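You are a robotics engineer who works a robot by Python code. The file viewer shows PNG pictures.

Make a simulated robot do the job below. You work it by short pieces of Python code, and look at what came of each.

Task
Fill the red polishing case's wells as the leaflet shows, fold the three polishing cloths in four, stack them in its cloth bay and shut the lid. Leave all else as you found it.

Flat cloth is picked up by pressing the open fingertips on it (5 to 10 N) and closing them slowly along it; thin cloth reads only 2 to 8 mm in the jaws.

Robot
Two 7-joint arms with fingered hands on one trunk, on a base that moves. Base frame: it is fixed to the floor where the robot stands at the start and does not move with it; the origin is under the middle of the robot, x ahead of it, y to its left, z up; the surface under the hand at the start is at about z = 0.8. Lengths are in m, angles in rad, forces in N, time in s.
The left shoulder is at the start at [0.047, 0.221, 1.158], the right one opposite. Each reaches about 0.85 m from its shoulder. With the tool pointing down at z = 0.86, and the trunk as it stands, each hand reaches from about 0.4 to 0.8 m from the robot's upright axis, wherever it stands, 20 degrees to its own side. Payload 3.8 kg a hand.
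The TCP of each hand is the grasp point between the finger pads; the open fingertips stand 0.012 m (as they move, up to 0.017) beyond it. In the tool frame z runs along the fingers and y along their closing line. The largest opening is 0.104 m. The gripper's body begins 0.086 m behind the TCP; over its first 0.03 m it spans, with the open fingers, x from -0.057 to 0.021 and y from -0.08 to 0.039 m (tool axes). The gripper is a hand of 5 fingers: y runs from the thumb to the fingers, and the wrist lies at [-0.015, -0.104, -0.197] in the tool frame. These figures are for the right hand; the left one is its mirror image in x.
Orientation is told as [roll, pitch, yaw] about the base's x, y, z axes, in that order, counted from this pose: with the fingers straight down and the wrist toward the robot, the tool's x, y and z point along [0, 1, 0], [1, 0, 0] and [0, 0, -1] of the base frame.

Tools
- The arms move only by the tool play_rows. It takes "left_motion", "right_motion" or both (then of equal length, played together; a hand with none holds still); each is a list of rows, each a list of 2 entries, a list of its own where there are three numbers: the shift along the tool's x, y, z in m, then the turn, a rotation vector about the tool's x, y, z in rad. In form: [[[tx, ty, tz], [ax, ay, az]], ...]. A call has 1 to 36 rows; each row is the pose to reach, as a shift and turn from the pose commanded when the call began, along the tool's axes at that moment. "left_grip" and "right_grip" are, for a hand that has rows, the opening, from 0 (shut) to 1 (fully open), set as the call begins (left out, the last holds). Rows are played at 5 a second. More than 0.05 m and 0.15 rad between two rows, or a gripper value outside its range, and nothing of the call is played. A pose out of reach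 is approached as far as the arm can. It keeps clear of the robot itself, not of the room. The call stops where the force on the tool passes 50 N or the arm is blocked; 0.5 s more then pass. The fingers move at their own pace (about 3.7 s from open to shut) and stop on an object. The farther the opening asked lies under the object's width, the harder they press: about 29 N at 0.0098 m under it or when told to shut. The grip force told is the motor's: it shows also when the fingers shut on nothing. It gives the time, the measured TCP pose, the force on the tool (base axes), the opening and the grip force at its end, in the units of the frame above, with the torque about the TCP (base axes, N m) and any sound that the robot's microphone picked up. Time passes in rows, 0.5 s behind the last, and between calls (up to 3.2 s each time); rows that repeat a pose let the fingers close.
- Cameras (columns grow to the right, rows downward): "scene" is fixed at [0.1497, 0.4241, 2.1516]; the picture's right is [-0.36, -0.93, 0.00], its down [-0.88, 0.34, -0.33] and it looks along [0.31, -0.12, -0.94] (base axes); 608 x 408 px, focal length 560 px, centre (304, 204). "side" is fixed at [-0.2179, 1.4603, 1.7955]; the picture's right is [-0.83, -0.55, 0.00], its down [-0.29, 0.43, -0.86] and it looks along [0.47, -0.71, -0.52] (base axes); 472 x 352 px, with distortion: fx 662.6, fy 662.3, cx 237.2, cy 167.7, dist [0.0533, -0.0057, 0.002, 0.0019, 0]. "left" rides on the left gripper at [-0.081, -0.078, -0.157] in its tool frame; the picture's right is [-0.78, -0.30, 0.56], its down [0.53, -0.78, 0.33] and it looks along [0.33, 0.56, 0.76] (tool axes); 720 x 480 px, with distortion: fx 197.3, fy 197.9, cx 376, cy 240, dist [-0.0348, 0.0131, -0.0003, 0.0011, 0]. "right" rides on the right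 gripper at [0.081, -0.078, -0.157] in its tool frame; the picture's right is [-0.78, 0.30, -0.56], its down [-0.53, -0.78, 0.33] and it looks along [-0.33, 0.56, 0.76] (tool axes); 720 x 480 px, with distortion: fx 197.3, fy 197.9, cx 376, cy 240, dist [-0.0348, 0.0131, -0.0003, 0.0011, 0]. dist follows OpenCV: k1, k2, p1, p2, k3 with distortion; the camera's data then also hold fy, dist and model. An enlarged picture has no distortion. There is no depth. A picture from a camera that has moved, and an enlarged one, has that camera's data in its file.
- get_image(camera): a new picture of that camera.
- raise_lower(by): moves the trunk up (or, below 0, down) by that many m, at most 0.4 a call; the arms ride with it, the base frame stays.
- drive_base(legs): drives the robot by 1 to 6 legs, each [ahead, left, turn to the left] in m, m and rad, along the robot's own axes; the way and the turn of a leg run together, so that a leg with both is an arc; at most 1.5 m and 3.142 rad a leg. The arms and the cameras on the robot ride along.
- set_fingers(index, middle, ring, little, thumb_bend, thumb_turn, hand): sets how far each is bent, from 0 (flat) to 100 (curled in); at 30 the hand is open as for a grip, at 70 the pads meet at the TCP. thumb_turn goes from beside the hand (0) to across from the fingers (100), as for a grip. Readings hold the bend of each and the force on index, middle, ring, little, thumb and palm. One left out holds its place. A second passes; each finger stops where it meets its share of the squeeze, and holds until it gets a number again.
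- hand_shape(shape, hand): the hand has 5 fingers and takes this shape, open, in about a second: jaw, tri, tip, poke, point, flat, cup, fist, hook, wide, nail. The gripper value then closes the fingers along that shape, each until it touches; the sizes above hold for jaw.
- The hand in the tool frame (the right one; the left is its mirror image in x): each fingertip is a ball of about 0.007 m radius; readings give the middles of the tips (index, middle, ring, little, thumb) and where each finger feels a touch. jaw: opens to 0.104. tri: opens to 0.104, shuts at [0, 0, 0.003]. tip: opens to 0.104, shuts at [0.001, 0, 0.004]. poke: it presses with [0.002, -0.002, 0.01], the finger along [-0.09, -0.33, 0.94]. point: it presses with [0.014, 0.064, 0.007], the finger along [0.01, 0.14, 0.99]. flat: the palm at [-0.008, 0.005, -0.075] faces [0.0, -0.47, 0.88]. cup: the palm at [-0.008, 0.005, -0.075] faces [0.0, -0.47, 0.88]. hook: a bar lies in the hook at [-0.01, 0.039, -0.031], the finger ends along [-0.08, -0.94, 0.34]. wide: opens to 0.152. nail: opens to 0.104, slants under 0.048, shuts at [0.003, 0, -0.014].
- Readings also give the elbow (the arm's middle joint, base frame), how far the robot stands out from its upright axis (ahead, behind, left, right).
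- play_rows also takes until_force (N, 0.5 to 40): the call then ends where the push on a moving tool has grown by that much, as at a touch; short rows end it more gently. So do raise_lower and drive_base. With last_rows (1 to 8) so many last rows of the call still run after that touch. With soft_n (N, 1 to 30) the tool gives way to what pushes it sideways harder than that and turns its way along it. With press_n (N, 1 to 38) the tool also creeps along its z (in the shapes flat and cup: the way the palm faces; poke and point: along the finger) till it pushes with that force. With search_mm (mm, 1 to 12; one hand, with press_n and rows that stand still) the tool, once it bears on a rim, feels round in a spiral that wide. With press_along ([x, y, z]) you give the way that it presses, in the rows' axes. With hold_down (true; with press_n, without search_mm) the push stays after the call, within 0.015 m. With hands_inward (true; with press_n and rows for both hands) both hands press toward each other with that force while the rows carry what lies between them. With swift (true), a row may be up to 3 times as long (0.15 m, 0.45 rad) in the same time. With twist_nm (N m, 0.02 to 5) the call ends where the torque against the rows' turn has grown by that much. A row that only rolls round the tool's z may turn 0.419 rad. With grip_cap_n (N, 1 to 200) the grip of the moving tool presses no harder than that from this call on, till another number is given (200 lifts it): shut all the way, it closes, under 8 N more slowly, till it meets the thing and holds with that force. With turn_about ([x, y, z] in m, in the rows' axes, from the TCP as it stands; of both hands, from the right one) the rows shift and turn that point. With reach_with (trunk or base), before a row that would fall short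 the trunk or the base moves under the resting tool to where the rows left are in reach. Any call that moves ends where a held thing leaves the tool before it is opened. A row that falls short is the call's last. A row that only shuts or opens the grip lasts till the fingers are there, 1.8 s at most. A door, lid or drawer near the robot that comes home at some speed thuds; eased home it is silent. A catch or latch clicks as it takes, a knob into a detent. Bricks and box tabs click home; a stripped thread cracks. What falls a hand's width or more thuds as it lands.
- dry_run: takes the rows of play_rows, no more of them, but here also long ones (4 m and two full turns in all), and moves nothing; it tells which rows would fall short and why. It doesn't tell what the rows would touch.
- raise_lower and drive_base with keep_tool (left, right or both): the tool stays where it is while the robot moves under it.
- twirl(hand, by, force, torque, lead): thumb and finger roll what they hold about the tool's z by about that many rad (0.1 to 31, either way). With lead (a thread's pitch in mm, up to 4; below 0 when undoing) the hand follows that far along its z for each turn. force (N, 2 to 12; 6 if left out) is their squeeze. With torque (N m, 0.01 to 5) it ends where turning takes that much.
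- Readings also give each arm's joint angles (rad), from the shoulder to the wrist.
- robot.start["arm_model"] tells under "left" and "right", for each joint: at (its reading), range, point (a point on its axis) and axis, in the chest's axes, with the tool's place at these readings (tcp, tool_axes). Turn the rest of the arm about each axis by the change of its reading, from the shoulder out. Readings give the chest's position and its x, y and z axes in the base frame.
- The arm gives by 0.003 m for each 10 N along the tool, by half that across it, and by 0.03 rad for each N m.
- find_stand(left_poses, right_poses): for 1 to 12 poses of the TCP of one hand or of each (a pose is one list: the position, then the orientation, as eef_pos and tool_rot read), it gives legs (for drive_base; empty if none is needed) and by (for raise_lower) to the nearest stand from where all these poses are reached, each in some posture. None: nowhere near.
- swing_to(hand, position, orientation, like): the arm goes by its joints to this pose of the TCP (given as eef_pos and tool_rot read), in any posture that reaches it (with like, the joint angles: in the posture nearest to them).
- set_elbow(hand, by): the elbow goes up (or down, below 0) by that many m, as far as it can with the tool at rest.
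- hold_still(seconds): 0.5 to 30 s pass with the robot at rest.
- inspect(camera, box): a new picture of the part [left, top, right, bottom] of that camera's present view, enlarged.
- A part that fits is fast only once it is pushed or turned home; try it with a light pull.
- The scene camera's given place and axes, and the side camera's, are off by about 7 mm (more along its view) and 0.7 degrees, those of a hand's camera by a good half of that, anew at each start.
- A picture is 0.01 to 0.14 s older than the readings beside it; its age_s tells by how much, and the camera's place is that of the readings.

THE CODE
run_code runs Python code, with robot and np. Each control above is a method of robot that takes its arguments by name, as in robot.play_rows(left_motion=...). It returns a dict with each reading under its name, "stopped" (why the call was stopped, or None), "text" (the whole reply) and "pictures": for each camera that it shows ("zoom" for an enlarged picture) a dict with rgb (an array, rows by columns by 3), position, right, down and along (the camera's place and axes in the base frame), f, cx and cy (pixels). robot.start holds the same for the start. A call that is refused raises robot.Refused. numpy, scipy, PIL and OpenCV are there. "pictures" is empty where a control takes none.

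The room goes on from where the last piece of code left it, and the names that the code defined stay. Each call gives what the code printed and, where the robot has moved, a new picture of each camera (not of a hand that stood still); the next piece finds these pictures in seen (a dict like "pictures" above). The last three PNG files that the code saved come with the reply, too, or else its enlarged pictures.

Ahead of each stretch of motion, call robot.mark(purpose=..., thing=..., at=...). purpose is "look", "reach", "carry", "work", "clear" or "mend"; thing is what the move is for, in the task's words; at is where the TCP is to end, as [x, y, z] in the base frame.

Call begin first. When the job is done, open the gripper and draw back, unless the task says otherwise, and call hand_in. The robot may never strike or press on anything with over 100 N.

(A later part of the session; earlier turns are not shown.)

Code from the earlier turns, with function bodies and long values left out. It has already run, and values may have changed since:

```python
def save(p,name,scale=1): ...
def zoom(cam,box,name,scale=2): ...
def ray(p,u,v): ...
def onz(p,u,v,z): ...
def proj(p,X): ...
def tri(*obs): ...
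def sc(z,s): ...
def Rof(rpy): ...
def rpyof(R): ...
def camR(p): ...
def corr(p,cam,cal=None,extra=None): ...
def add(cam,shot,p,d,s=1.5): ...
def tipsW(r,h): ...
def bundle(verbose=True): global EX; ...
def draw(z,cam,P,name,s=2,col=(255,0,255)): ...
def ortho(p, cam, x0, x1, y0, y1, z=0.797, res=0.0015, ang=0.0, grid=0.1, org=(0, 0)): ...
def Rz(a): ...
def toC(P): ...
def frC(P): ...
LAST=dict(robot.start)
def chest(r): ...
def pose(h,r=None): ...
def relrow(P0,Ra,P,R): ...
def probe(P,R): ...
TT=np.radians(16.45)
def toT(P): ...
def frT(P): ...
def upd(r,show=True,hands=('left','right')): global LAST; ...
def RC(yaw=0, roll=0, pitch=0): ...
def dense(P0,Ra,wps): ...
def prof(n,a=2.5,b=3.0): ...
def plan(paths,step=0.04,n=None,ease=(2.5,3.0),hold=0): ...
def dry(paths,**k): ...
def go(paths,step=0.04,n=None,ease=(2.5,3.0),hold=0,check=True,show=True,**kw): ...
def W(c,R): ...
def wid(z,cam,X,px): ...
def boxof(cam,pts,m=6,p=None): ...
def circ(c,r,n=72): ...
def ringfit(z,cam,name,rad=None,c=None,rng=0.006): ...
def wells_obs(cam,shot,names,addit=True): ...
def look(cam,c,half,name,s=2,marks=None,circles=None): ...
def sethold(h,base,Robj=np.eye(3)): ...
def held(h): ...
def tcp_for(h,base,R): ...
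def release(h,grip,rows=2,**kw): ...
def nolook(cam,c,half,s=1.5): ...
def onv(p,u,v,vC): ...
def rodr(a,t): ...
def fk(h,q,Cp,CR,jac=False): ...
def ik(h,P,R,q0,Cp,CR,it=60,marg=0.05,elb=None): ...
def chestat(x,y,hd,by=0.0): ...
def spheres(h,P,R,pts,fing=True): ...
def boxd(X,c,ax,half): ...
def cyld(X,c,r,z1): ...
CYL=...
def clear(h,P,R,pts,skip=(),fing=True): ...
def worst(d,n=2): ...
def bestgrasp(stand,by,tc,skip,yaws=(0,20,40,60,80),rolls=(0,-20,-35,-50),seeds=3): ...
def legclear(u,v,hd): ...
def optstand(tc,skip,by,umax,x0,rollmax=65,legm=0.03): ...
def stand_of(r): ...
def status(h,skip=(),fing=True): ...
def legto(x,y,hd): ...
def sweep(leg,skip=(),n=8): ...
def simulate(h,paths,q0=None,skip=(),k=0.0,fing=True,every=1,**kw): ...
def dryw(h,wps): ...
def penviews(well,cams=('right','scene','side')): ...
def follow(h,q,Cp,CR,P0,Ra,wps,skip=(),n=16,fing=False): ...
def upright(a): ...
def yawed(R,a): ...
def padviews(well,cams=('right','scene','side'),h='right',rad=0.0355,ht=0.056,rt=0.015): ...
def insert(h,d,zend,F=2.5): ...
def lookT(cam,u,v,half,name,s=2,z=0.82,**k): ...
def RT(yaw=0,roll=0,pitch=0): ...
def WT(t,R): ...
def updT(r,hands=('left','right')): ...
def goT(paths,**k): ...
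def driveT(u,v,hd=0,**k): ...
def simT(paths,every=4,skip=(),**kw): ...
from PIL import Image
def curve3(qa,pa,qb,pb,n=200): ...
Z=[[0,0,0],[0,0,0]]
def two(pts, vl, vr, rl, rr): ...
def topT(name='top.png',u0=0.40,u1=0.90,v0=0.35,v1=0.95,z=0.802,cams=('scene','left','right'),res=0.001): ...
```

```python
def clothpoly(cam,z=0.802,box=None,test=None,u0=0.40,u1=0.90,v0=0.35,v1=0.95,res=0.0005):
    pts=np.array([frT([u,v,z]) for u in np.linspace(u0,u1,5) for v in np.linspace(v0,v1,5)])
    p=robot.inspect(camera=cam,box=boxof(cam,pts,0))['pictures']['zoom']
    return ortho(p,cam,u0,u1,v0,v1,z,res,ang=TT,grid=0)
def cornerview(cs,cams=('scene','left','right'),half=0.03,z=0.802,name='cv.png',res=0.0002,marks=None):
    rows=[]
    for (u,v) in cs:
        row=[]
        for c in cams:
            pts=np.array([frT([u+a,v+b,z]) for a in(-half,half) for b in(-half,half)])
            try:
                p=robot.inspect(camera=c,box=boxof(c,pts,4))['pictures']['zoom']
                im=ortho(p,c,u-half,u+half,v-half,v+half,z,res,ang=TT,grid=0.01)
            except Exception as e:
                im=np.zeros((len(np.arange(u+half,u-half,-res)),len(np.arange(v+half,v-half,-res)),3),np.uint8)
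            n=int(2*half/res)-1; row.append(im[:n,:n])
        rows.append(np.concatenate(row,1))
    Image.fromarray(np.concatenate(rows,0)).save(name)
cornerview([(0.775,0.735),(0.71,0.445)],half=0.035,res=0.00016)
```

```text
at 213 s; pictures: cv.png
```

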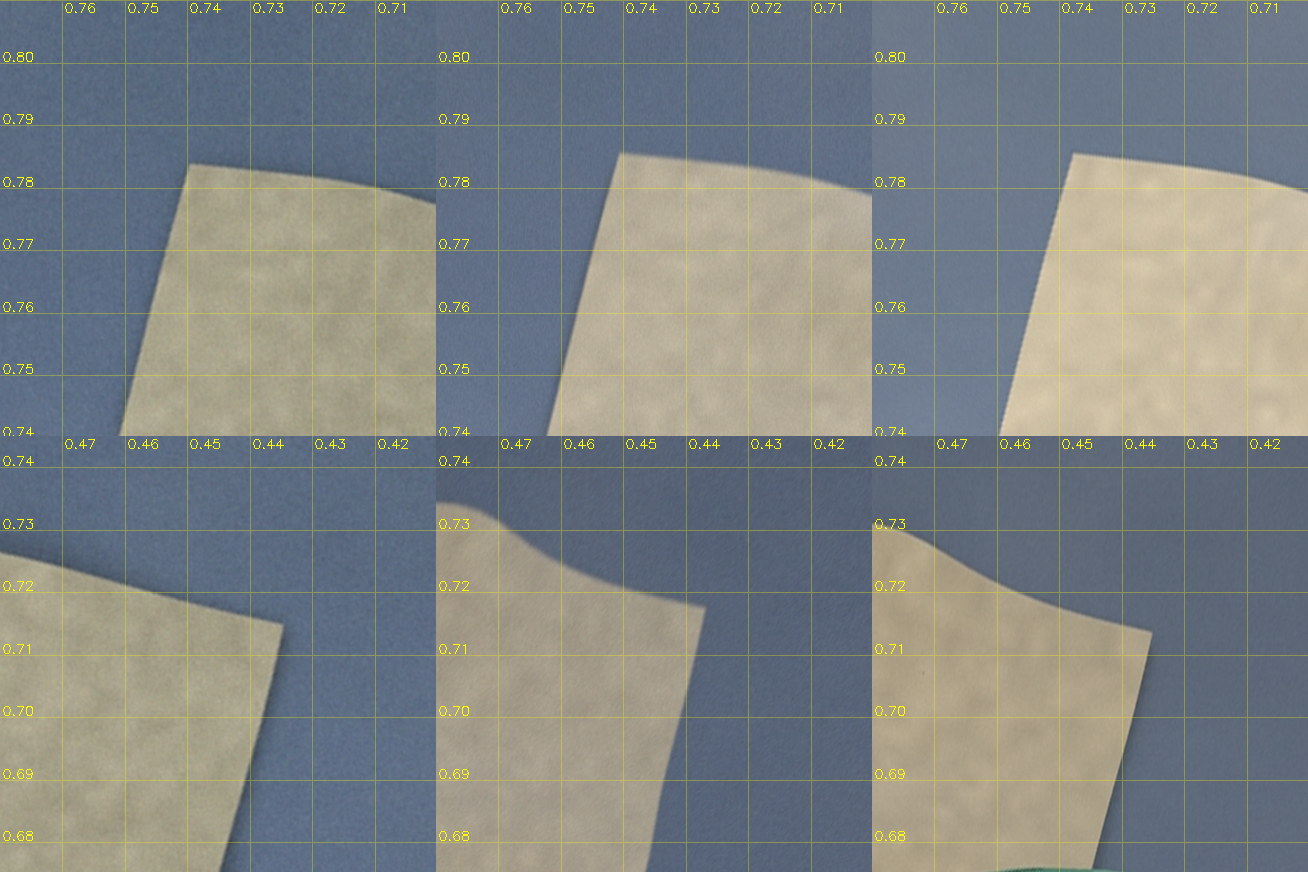

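```python
pL=np.array([0.749,0.725]); pR=np.array([0.690,0.464])
RL=RT(-12,-4,0); RR=RT(-12,4,0)
paths={'left':[WT([0.505,0.768,0.85],RT(-3,-24,3)),WT([0.62,0.75,0.885],RT(-8,-14,0)),WT([pL[0]-0.005,pL[1],0.86],RL),WT([*pL,0.828],RL)],
       'right':[WT([0.502,0.537,0.845],RT(5,20,6)),WT([0.60,0.50,0.88],RT(-3,12,2)),WT([pR[0]-0.005,pR[1],0.86],RR),WT([*pR,0.828],RR)]}
simT(paths,step=0.03); t=dry(paths,step=0.03); print(t)
assert 'every row' in str(robot.dry_run(**plan(paths,step=0.03)[0])['text'])
robot.mark(purpose='clear',thing='beige polishing cloth, let the near corner go',at=list(frT([0.50,0.765,0.822])))
updT(robot.hand_shape(shape='jaw',hand='left'),('left',))
robot.mark(purpose='reach',thing='beige polishing cloth, its two far corners',at=list(frT([*pL,0.828])))
r=goT(paths,step=0.03,left_grip=0.30,right_grip=0.30)
def tipmarks(h,z=0.803):
    t=tipsW(LAST,h)[[0,1,2,4]].copy(); t[:,2]=z; return t
zL4=lookT('left',*pL,0.05,'zL4.png',1.5,z=0.81,marks=tipmarks('left'))
zR4=lookT('right',*pR,0.05,'zR4.png',1.5,z=0.81,marks=tipmarks('right'))
```

```text
sim rows 14 err 0.000 room (0.062, 'left', 0, 'table', 'hand') hands (0.068, 11, 'cam', 'cam') {'left': array([ 0.88,  0.31, -0.7 ,  1.41,  0.48, -1.21,  0.44]), 'right': array([ 0.91,  0.81, -0.97,  1.8 ,  0.53, -1.27,  1.1 ])}
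every row is in reach (14 rows)
t=213.4 stopped=None
 left T[0.4994 0.7654 0.8223] rot[-24.9  -0.1  -2.9] F[-0.4  0.2  0.2] w=0.0944 ff=0.0 [0.1, 0.0, 0.1, 0.1, 0.1, 0.1] elb[0.14 1.06 0.93] q[-0.11  0.73 -0.27  2.4   0.51 -1.08  0.81]
t=216.8 stopped=None
 left T[0.7481 0.7246 0.8274] rot[ -4.2   0.4 -12. ] F[-0.4  0.2  0.3] w=0.0315 ff=0.1 [0.0, 0.0, 0.1, 0.0, 0.0, 0.0] elb[0.38 0.94 0.96] q[ 0.87  0.3  -0.69  1.4   0.48 -1.22  0.42]
 right T[0.6904 0.464  0.8286] rot[  4.   -0.2 -11.6] F[ 0.1 -0.  -0.1] w=0.0315 ff=0.1 [0.1, 0.0, 0.1, 0.1, 0.0, 0.0] elb[0.34 0.24 1.01] q[ 0.92  0.81 -0.98  1.8   0.54 -1.26  1.1 ]
at 217 s; pictures: scene, right, left, side, zL4.png, zR4.png
```

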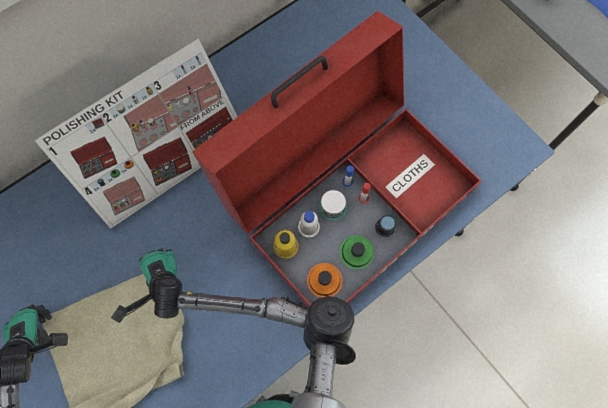

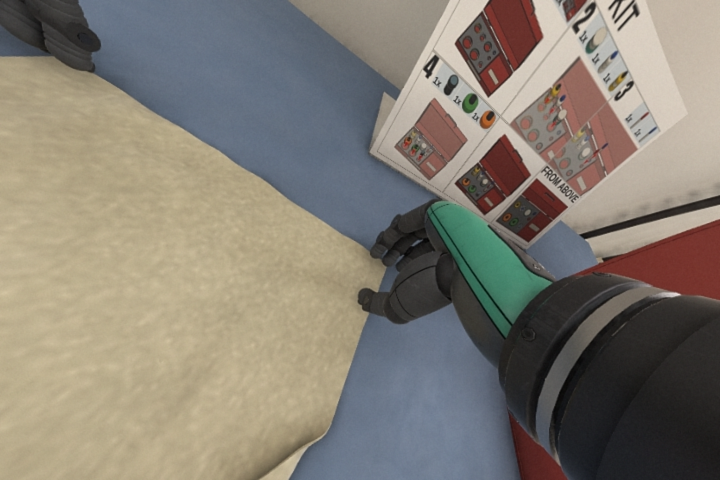

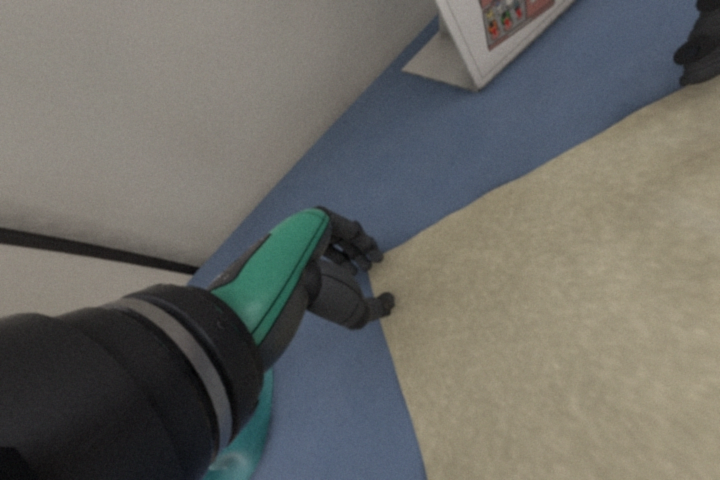

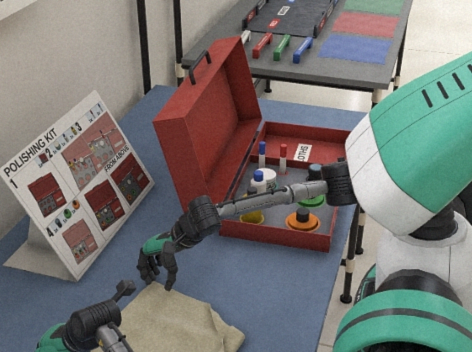

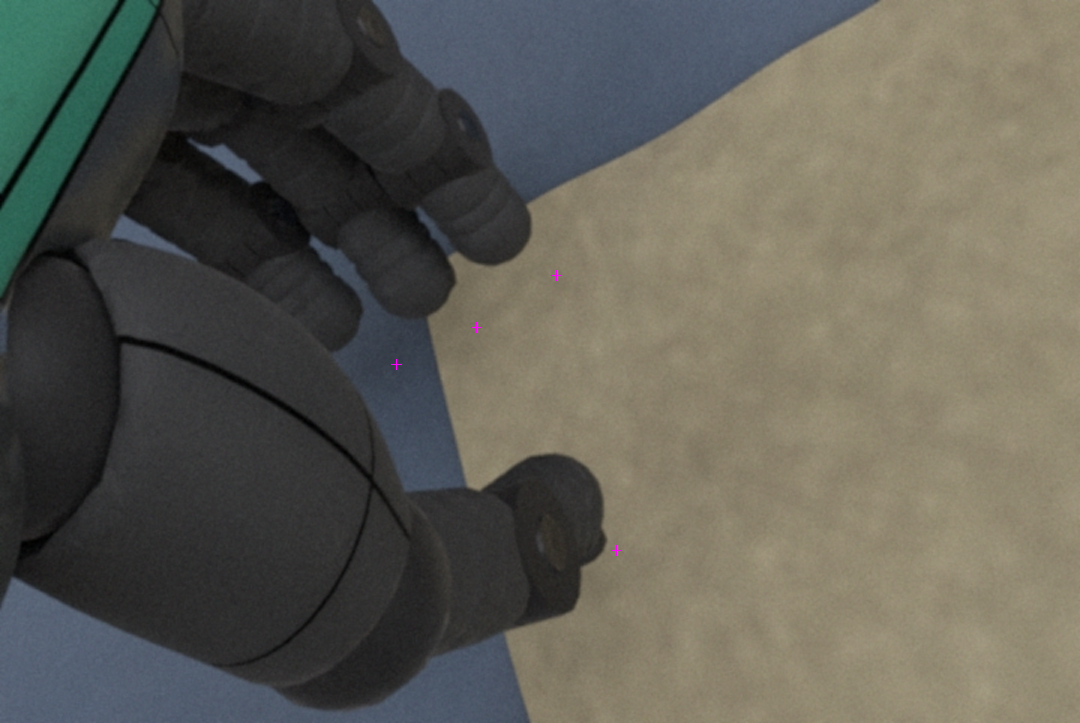

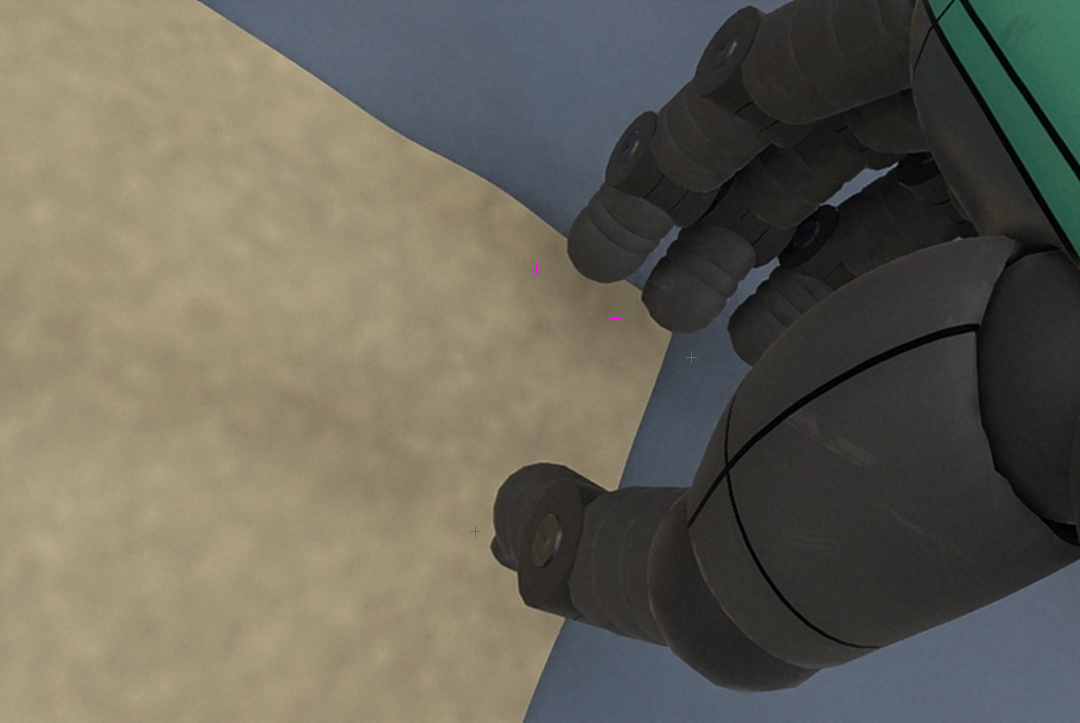

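```python
def pinch(hands,dz,force=6,nclose=6,cap=200,hold=4):
    dn=[[[0,0,dz*f],[0,0,0]] for f in (0.45,0.8,1.0)]; dn+=[dn[-1]]*hold
    r=updT(robot.play_rows(**{h+'_motion':dn for h in hands},press_n=force),hands)
    kw={h+'_motion':[Z]*nclose for h in hands}; kw.update({h+'_grip':0.0 for h in hands})
    r=updT(robot.play_rows(**kw,press_n=force,grip_cap_n=cap),hands)
    for h in hands: print(h,r[h+'_fingertips'])
    return r
r=pinch(('left','right'),0.011)
zL4=lookT('left',*pL,0.04,'zL4.png',1.5,z=0.81)
zR4=lookT('right',*pR,0.04,'zR4.png',1.5,z=0.81)
```

```text
t=218.7 stopped=None
 left T[0.7485 0.7232 0.8143] rot[ -4.2   0.  -12. ] F[-0.5  0.1  7.7] w=0.0302 ff=0.1 [0.2, 0.1, 0.0, 0.0, 0.0, 0.0] elb[0.37 0.94 0.96] q[ 0.85  0.29 -0.69  1.38  0.46 -1.18  0.42]
 right T[0.6906 0.4659 0.8143] rot[  4.   -0.5 -11.6] F[ 0.3 -0.5  4.8] w=0.0325 ff=0.0 [0.1, 0.0, 0.0, 0.0, 0.0, 0.0] elb[0.33 0.24 1.01] q[ 0.9   0.8  -0.99  1.77  0.5  -1.23  1.11]
  * left_mean force: [-0.38, 0.12, 7.32]
  * right_mean force: [0.24, -0.52, 6.51]
t=221.7 stopped=None
 left T[0.7483 0.7235 0.8155] rot[ -4.3  -0.1 -12. ] F[-1.1  0.   6.2] w=0.0000 ff=29.2 [0.1, 0.0, 0.0, 0.1, 0.0, 0.1] elb[0.37 0.94 0.96] q[ 0.85  0.29 -0.69  1.38  0.46 -1.18  0.42]
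 right T[0.69   0.4665 0.8139] rot[  4.2  -0.4 -11.5] F[-0.7  0.9  6.3] w=0.0000 ff=28.3 [0.0, 0.0, 0.1, 0.0, 0.0, 0.1] elb[0.34 0.24 1.01] q[ 0.89  0.8  -0.99  1.78  0.51 -1.23  1.11]
  * left_mean force: [-0.82, -0.07, 6.39]
  * right_mean force: [-0.64, 0.64, 5.54]
left [[-0.0072, 0.0034, 0.0049], [0.0125, 0.0025, 0.0029], [0.0272, -0.0003, 0.001], [0.0426, 0.0021, -0.0123], [0.0002, -0.0072, 0.0045]]
right [[0.0065, 0.0033, 0.0036], [-0.0133, 0.0, 0.003], [-0.0278, -0.0005, 0.0004], [-0.0431, 0.0025, -0.0123], [-0.0009, -0.0058, 0.0027]]
at 222 s; pictures: scene, right, left, side, zL4.png, zR4.png
```

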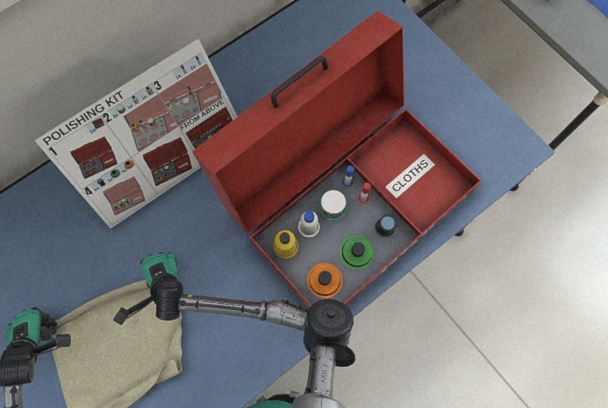

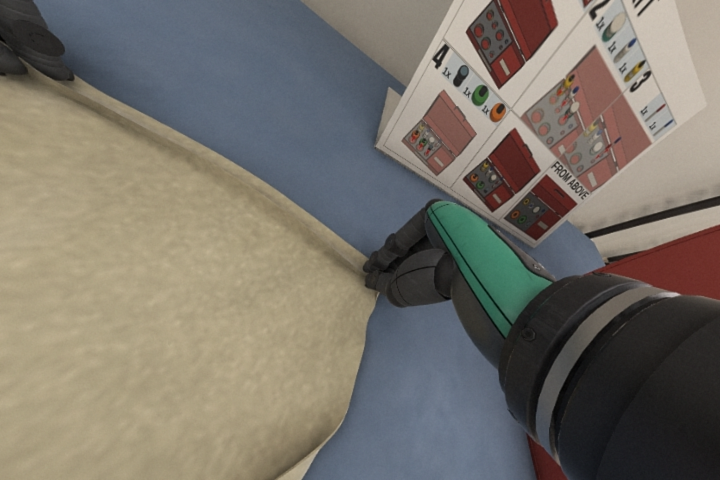

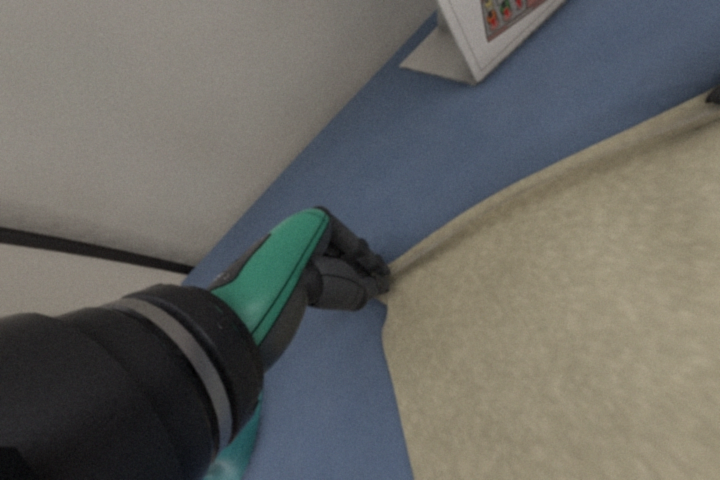

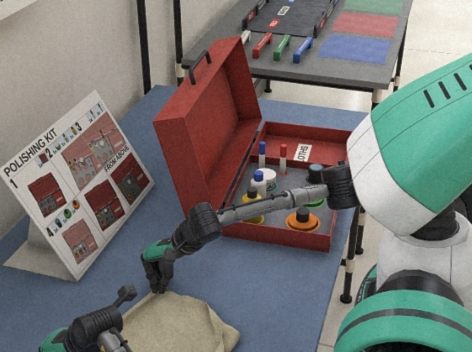

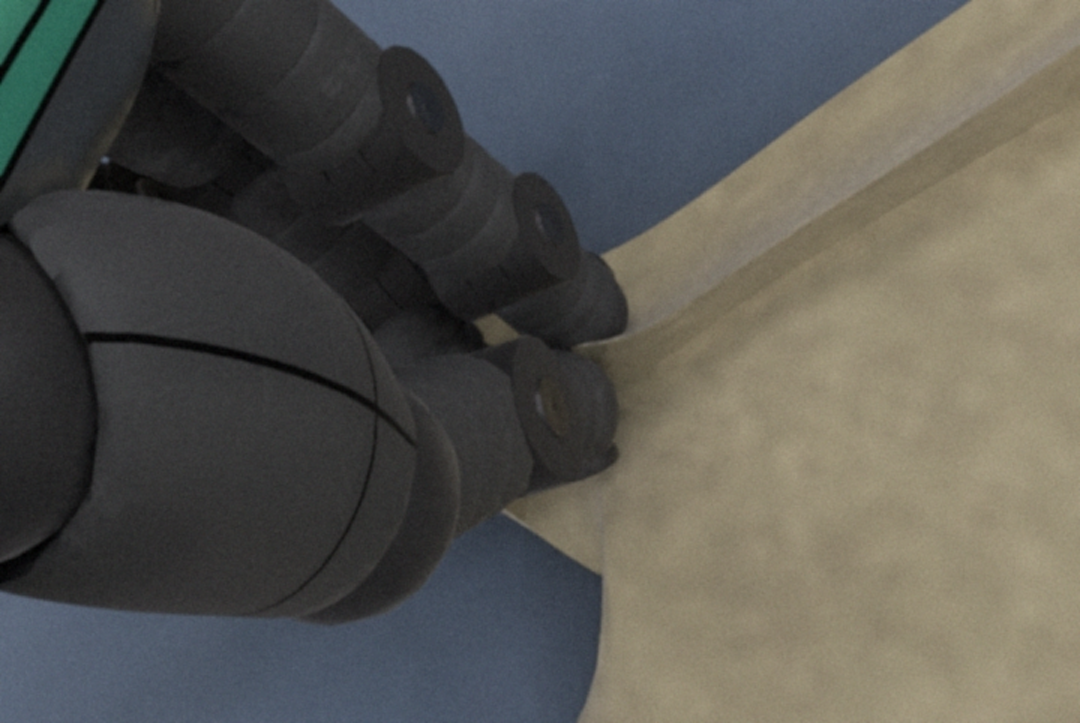

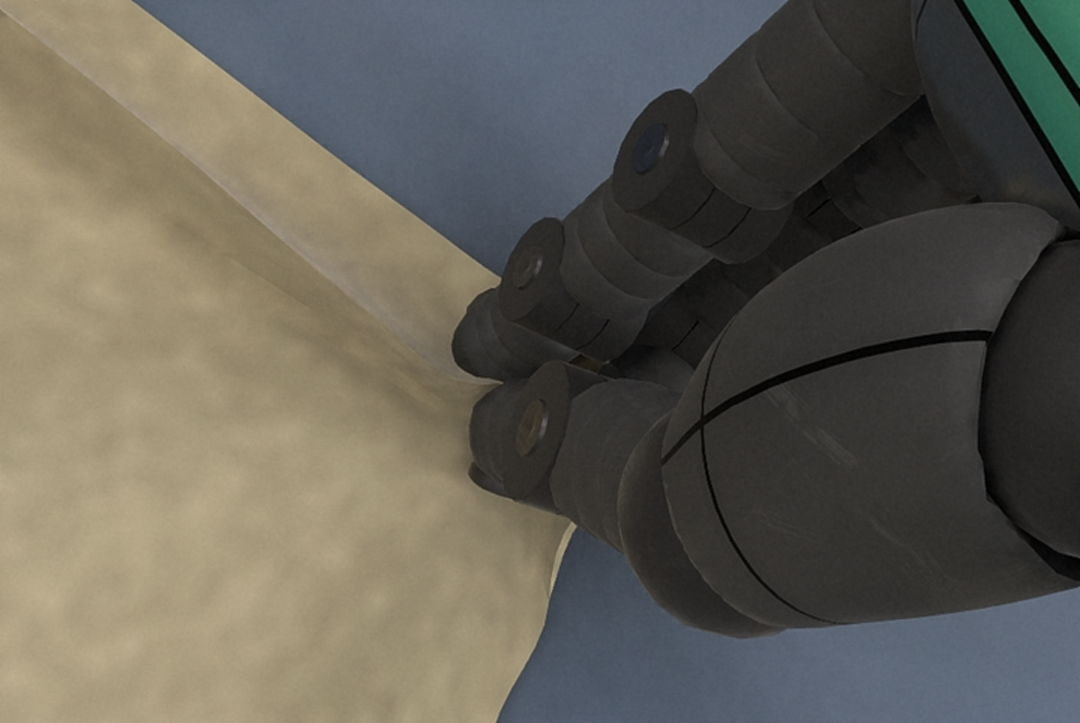

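```python
def dv(psi): 
    a=np.radians(psi); return np.array([np.cos(a),np.sin(a)]),np.array([-np.sin(a),np.cos(a)])
def pair(c,psi,sep,z,pitch=0,rolls=(-4,4),toe=(0,0)):
    d,l=dv(psi); c=np.array(c,float)
    return (WT([*(c+l*sep/2),z],RT(psi+toe[0],rolls[0],pitch)),WT([*(c-l*sep/2),z],RT(psi+toe[1],rolls[1],pitch)))
def P2(lst): return {'left':[a for a,b in lst],'right':[b for a,b in lst]}
```

```text
at 222 s; pictures: none, as the robot has not moved
```

```python
def simseq(seq,q0=None,P0=None,Cp=None,CR=None,skip=(),n=8,verbose=True):
    if Cp is None: Cp,CR=chest(LAST)
    q={h:np.array(q0[h] if q0 else LAST[h+'_joint angles']) for h in ('left','right')}
    cur={h:(P0[h] if P0 else pose(h)) for h in q}
    for nm,(a,b) in seq:
        tg={'left':a,'right':b}; D={h:dense(*cur[h],[tg[h]]) for h in q}; em=0; mind=(9,); mc=(9,)
        for i in np.linspace(0,399,n).astype(int)[1:]:
            S={}
            for h in q:
                q[h],e=ik(h,D[h][0][i],D[h][1][i].as_matrix(),q[h],Cp,CR,40,marg=0.0); em=max(em,e)
                p,r_,pts=fk(h,q[h],Cp,CR); S[h]=spheres(h,p,r_,pts)
                w=worst(clear(h,p,r_,pts,skip+('wall',),False),1)[0]; mc=min(mc,(w[1],h,w[0],w[2]))
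            A,B=S['left'][0],S['right'][0]; Dm=np.linalg.norm(A[:,None,:3]-B[None,:,:3],axis=2)-A[:,None,3]-B[None,:,3]; k=np.unravel_index(Dm.argmin(),Dm.shape)
            mind=min(mind,(round(float(Dm.min()),3),S['left'][1][k[0]],S['right'][1][k[1]]))
        cur=tg
        if verbose: print('%-8s err %.3f'%(nm,em),mc,mind,np.round(q['left'],2),np.round(q['right'],2))
    return q,cur
for psi,S0 in ((45,(0.65,0.62)),(-45,(0.65,0.62)),(-40,(0.66,0.60))):
    d,l=dv(psi); S0=np.array(S0); pe=psi-90*np.sign(psi); e,_=dv(pe)
    print('psi',psi)
    simseq([('hang',pair(S0+0.09*d,psi,0.263,1.10,-20)),('back',pair(S0-0.10*d,psi,0.263,0.93,-5)),('fwd',pair(S0+0.045*d,psi,0.263,0.82,0)),
            ('up',pair(S0+0.045*d,psi,0.263,0.88,0)),('over',pair(S0+0.115*e,pe,0.13,0.87,0,(-18,18))),('pick',pair(S0+0.115*e,pe,0.115,0.815,0,(-18,18))),('lift',pair(S0,0,0.115,1.10,-20,(-18,18)))])
```

```text
psi 45
hang     err 0.000 (0.08, 'left', 'table', 'elbow') (0.03, 'cam', 'cam') [ 0.79 -0.35 -0.44  2.   -1.07 -2.    0.52] [ 1.46  0.45 -0.84  1.19  1.37 -1.08 -0.21]
back     err 0.010 (0.066, 'left', 'table', 'elbow') (0.059, 'cam', 'cam') [ 0.13 -0.4  -0.88  2.08 -1.18 -2.01  0.97] [ 1.02  0.99 -0.82  1.73  1.46 -1.07 -0.22]
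fwd      err 0.000 (0.069, 'left', 'table', 'hand') (0.062, 'cam', 'cam') [ 0.18 -0.28 -0.4   1.94 -0.8  -1.66  0.93] [ 1.17  0.41 -1.    1.01  1.28 -0.99 -0.39]
up       err 0.000 (0.068, 'left', 'table', 'elbow') (0.063, 'cam', 'cam') [ 0.28 -0.33 -0.4   2.01 -0.84 -1.81  0.82] [ 1.25  0.44 -0.99  1.1   1.29 -1.09 -0.31]
over     err 0.000 (0.052, 'left', 'table', 'elbow') (-0.02, 'cam', 'cam') [ 1.32 -0.27 -0.01  0.38  0.5  -1.18 -0.55] [ 0.91  0.69 -0.95  1.89  0.34 -1.59  1.76]
pick     err 0.004 (0.055, 'right', 'table', 'hand') (-0.005, 'cam', 'cam') [ 1.33 -0.28  0.02  0.19  0.53 -1.01 -0.65] [ 0.86  0.66 -1.01  1.79  0.26 -1.48  1.8 ]
lift     err 0.220 (0.089, 'left', 'table', 'hand') (0.019, 'cam', 'cam') [ 2.04 -0.39 -0.28  0.03  0.21 -1.34  0.56] [ 1.22  0.8  -0.8   2.21  0.68 -1.48  1.24]
psi -45
hang     err 0.000 (0.104, 'left', 'table', 'hand') (0.052, 'cam', 'cam') [ 1.35  0.15 -0.53  1.13  0.98 -1.22 -0.21] [ 2.05  0.78 -1.64  2.12  0.94 -2.01  1.93]
back     err 0.000 (0.114, 'left', 'table', 'elbow') (0.059, 'cam', 'cam') [ 0.8   0.59 -0.46  1.76  1.07 -1.36 -0.17] [ 1.81  0.39 -1.78  2.27  1.13 -2.    2.63]
fwd      err 0.000 (0.069, 'left', 'table', 'hand') (0.062, 'cam', 'cam') [ 1.07  0.14 -0.68  0.94  0.91 -1.1  -0.38] [ 1.73  0.72 -2.03  2.05  0.81 -1.52  2.31]
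up       err 0.000 (0.077, 'left', 'table', 'hand') (0.063, 'cam', 'cam') [ 1.13  0.17 -0.67  1.03  0.91 -1.22 -0.31] [ 1.83  0.77 -1.96  2.12  0.93 -1.6   2.24]
over     err 0.000 (0.056, 'left', 'table', 'elbow') (-0.02, 'cam', 'cam') [ 0.65  0.23 -0.63  1.81 -0.11 -1.71  1.45] [ 1.53  0.2  -1.57  0.67  2.04 -0.91 -0.43]
pick     err 0.000 (0.048, 'left', 'table', 'elbow') (-0.002, 'cam', 'cam') [ 0.6   0.23 -0.67  1.7  -0.14 -1.57  1.51] [ 1.43  0.13 -1.56  0.55  2.06 -0.87 -0.53]
lift     err 0.000 (0.052, 'left', 'table', 'elbow') (-0.025, 'cam', 'cam') [ 0.98  0.25 -0.58  2.12  0.25 -1.74  0.94] [ 2.23  0.97 -1.86  2.21  0.93 -1.05  1.66]
psi -40
hang     err 0.000 (0.104, 'right', 'table', 'hand') (0.055, 'cam', 'cam') [ 1.35  0.13 -0.55  1.14  0.89 -1.19 -0.1 ] [ 1.7   0.85 -1.28  2.11  0.67 -2.01  1.64]
back     err 0.000 (0.109, 'left', 'table', 'elbow') (0.059, 'cam', 'cam') [ 0.78  0.57 -0.49  1.82  0.96 -1.36 -0.02] [ 1.7   0.59 -1.71  2.36  0.94 -2.01  2.41]
fwd      err 0.000 (0.069, 'left', 'table', 'hand') (0.062, 'cam', 'cam') [ 1.06  0.12 -0.7   0.95  0.84 -1.08 -0.26] [ 1.6   0.84 -1.89  2.02  0.7  -1.47  2.09]
up       err 0.000 (0.077, 'left', 'table', 'hand') (0.063, 'cam', 'cam') [ 1.13  0.15 -0.68  1.04  0.84 -1.2  -0.19] [ 1.7   0.89 -1.82  2.1   0.82 -1.55  2.02]
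over     err 0.000 (0.058, 'left', 'table', 'elbow') (-0.02, 'cam', 'cam') [ 0.68  0.16 -0.67  1.76 -0.18 -1.77  1.53] [ 1.51  0.05 -1.44  0.36  2.04 -1.07 -0.67]
pick     err 0.004 (0.049, 'left', 'table', 'elbow') (-0.005, 'cam', 'cam') [ 0.63  0.16 -0.7   1.65 -0.21 -1.63  1.6 ] [ 1.43 -0.04 -1.42  0.19  2.06 -1.03 -0.8 ]
lift     err 0.231 (0.053, 'left', 'table', 'elbow') (0.024, 'cam', 'cam') [ 1.    0.19 -0.62  2.06  0.21 -1.72  0.95] [ 2.04 -0.1  -1.61  0.03  1.75 -1.34  0.25]
at 222 s; pictures: none, as the robot has not moved
```

```python
print(CYL)
def facing(un,uf,v,z,yl=-85,yr=85,pl=0,pr=0,rl=-4,rr=4,fr='T'):
    f=(lambda p,y,r,pp:WT(p,RT(y,r,pp))) if fr=='T' else (lambda p,y,r,pp:W(p,RC(y,r,pp)))
    return (f([un,v,z],yl,rl,pl),f([uf,v,z],yr,rr,pr))
vc=0.675
q,cur=simseq([('hang',pair((0.75,vc),0,0.263,1.10,-25)),('back',pair((0.56,vc),0,0.263,0.93,0)),('fwd',pair((0.70,vc),0,0.263,0.82,0)),('up',pair((0.70,vc),0,0.263,0.87,0)),
   ('over',facing(0.60,0.715,0.565,0.86)),('pick',facing(0.60,0.715,0.565,0.815)),('lift',facing(0.53,0.645,0.62,1.10,pl=-30,pr=-30)),('lift2',facing(0.45,0.565,0.65,1.20,pl=-50,pr=-50))])
```

```text
{'penB': ((0.595, -0.082), 0.009, 0.913), 'padG': ((0.445, 0.027), 0.015, 0.861), 'jar': ((0.57, -0.008), 0.031, 0.861), 'bw': ((0.57, 0.072), 0.02, 0.913), 'by': ((0.57, 0.147), 0.024, 0.913), 'loupe': ((0.445, -0.068), 0.021, 0.867), 'padO': ((0.445, 0.132), 0.015, 0.861), 'penR': ((0.535, -0.082), 0.009, 0.913)}
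hang     err 0.000 (0.098, 'left', 'table', 'elbow') (0.057, 'cam', 'cam') [ 1.03  0.47 -0.48  1.88  0.35 -1.47  0.62] [ 1.32  0.63 -0.89  1.85  0.49 -1.4   0.95]
back     err 0.000 (0.09, 'left', 'table', 'elbow') (0.058, 'cam', 'cam') [ 0.5   0.66 -0.41  2.36  0.5  -1.73  0.78] [ 0.96  0.87 -0.93  2.33  0.66 -1.6   1.17]
fwd      err 0.000 (0.069, 'left', 'table', 'hand') (0.063, 'cam', 'cam') [ 0.65  0.49 -0.56  1.71  0.39 -1.3   0.61] [ 0.97  0.63 -1.04  1.69  0.54 -1.21  0.96]
up       err 0.000 (0.076, 'left', 'table', 'hand') (0.063, 'cam', 'cam') [ 0.72  0.49 -0.54  1.77  0.43 -1.43  0.6 ] [ 1.04  0.65 -1.    1.75  0.61 -1.31  0.94]
over     err 0.000 (0.087, 'left', 'table', 'elbow') (0.026, 'fing', 'fing') [ 0.96  0.16 -0.85  1.44  1.14 -1.39 -0.57] [ 1.26  0.4  -1.01  0.97  1.62 -1.36 -1.07]
pick     err 0.000 (0.064, 'left', 'table', 'hand') (0.032, 'hand', 'cam') [ 0.91  0.16 -0.88  1.38  1.12 -1.31 -0.64] [ 1.21  0.37 -1.03  0.89  1.62 -1.31 -1.15]
lift     err 0.000 (0.097, 'left', 'table', 'elbow') (0.035, 'hand', 'hand') [ 0.89  0.35 -0.41  2.02  1.51 -1.41 -0.31] [ 1.23  0.61 -0.69  1.54  1.95 -1.26 -0.7 ]
lift2    err 0.000 (0.086, 'left', 'table', 'elbow') (0.038, 'fing', 'fing') [ 0.75  0.34 -0.13  2.35  1.64 -1.28 -0.12] [ 1.07  0.68 -0.5   1.92  2.05 -0.97 -0.52]
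at 222 s; pictures: none, as the robot has not moved
```

```python
robot.mark(purpose='work',thing='beige polishing cloth, hang it by two corners',at=list(frT([0.76,0.807,1.11])))
c0=(toT(pose('left')[0])[:2]+toT(pose('right')[0])[:2])/2
paths=P2([pair(c0,-12.7,0.2635,0.84),pair(c0+[-0.005,0.02],-8,0.263,0.95,-8,(-8,8)),pair((0.76,vc),0,0.263,1.11,-25,(-10,10))])
r=goT(paths,step=0.024)
print(r['left_fingertips'],r['right_fingertips'])
```

```text
t=225.7 stopped=None
 left T[0.762  0.8058 1.1064] rot[-10.9 -24.2   4.2] F[-0.2 -0.3  0.1] w=0.0000 ff=29.1 [0.0, 0.1, 0.0, 0.0, 0.0, 0.1] elb[0.4  0.99 1.01] q[ 1.03  0.45 -0.43  1.83  0.4  -1.43  0.64]
 right T[0.7617 0.543  1.1054] rot[ 11.  -24.5  -5.2] F[-0.1  0.  -0.1] w=0.0000 ff=29.0 [0.0, 0.0, 0.0, 0.0, 0.0, 0.0] elb[0.41 0.28 1.08] q[ 1.3   0.63 -0.85  1.82  0.53 -1.34  0.99]
[[-0.007, 0.0051, 0.005], [0.0125, 0.0025, 0.0029], [0.0272, -0.0003, 0.001], [0.0426, 0.0021, -0.0123], [0.0004, -0.0062, 0.0027]] [[0.0065, 0.0033, 0.0036], [-0.0133, 0.0, 0.003], [-0.0278, -0.0005, 0.0004], [-0.0431, 0.0025, -0.0123], [-0.0016, -0.0062, 0.0029]]
at 226 s; pictures: scene, right, left, side
```

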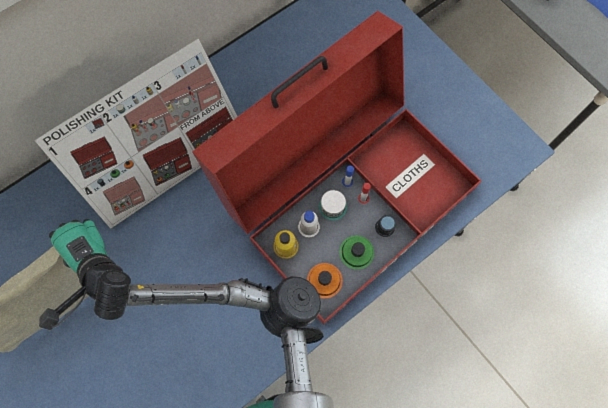

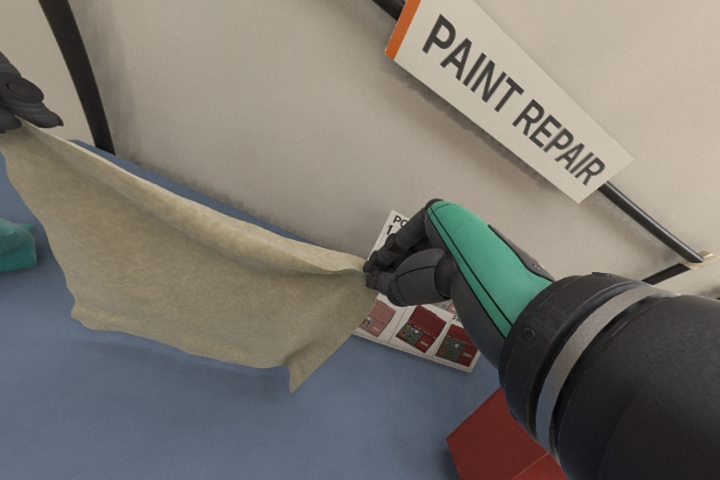

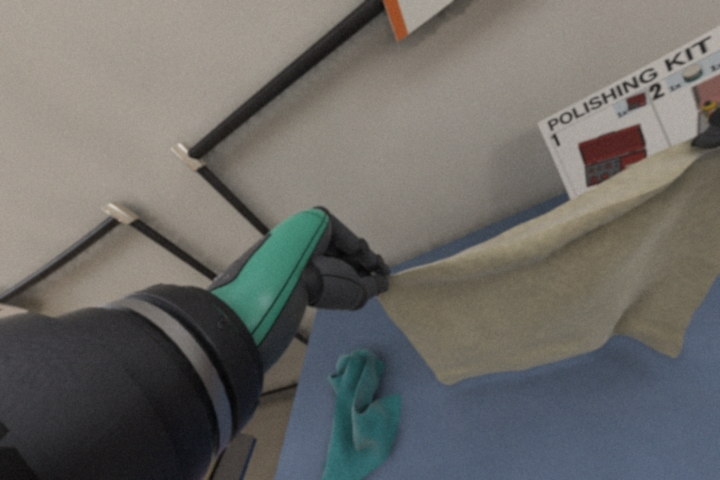

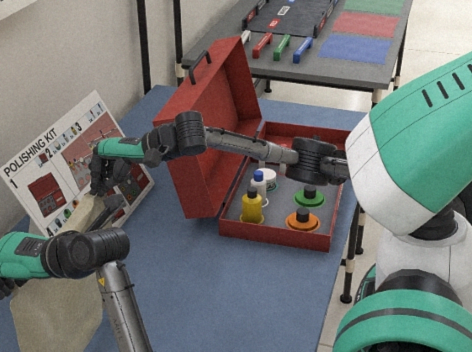

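```python
zL3=sc(zoom('left',[360,130,720,410],'zL.png',2),2)
zR3=sc(zoom('right',[0,110,400,410],'zR.png',2),2)
zS=sc(zoom('scene',[0,210,150,370],'zS.png',1.5),1.5)
```

```text
at 227 s; pictures: zL.png, zR.png, zS.png
```

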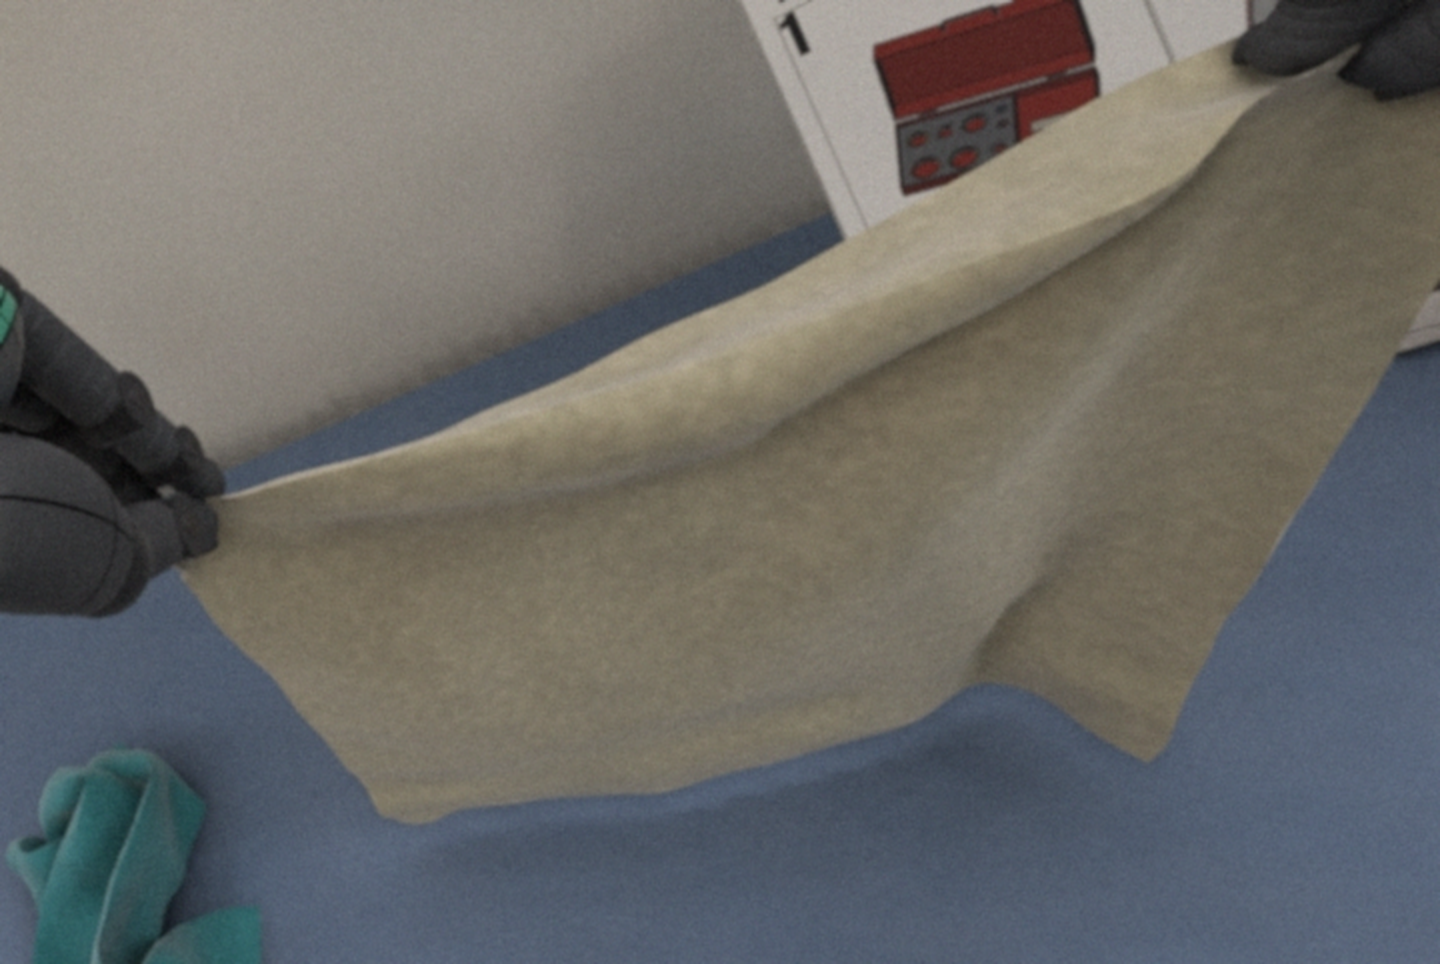

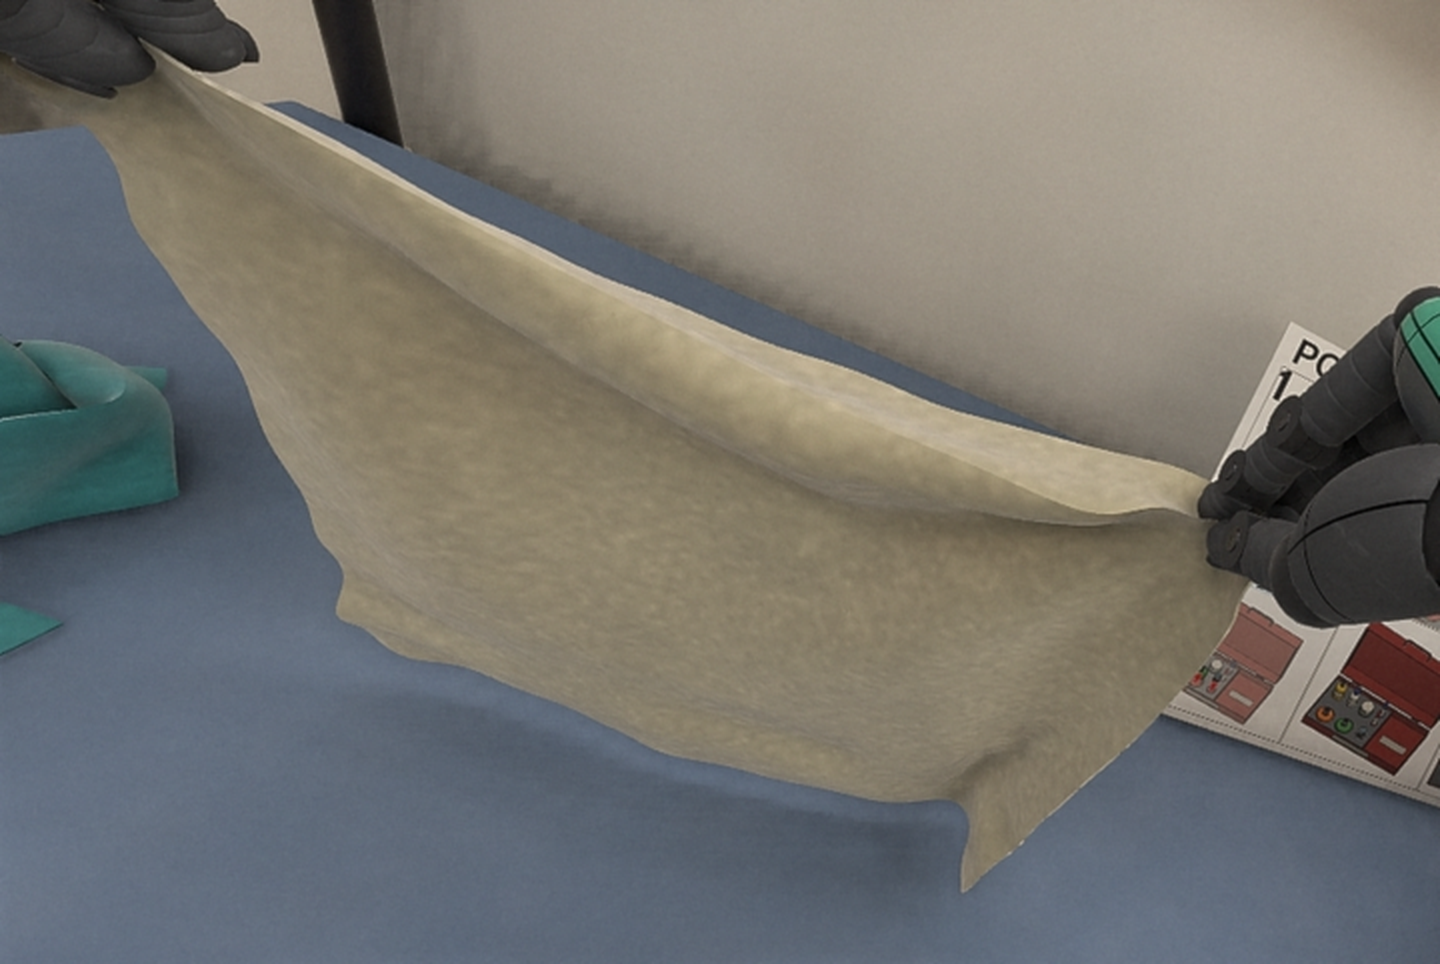

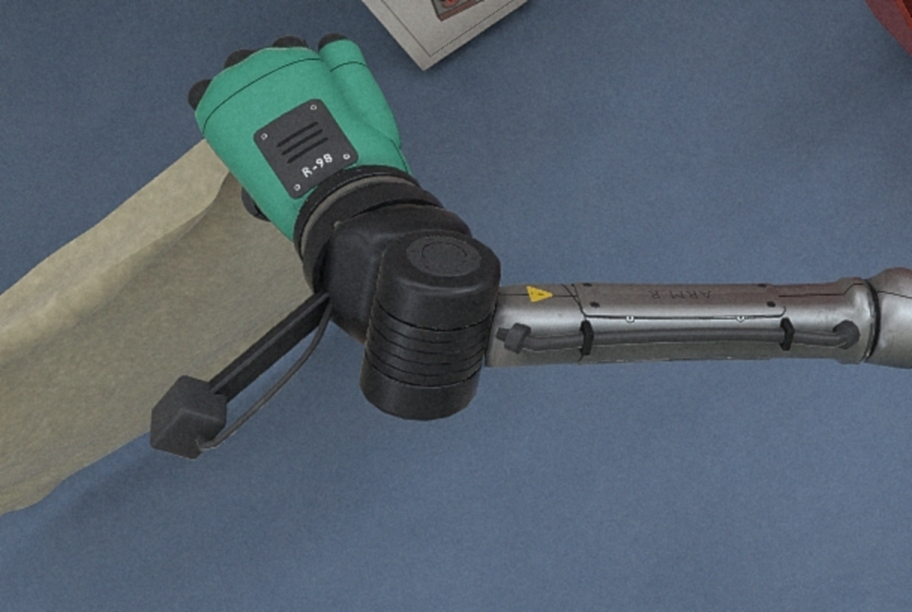

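```python
qL,qR=corr(zL3,'left'),corr(zR3,'right')
for nm,a,b in [('BR',(1152,763),(963,891)),('BL',(383,814),(339,616)),('notch',(985,684),(955,800))]:
    X,e=tri((qL,*a),(qR,*b)); print(nm,np.round(toT(X),4),np.round(e,4))
z1=lookT('left',0.76,0.82,0.05,'zL.png',1.5,z=0.84)
z2=lookT('right',0.76,0.82,0.05,'zR.png',1.5,z=0.84)
```

```text
BR [0.7377 0.5464 0.8335] [0.0012 0.0012]
BL [0.7744 0.8237 0.861 ] [0.0003 0.0003]
notch [0.7753 0.5657 0.833 ] [0.0013 0.0013]
at 227 s; pictures: zL.png, zR.png
```

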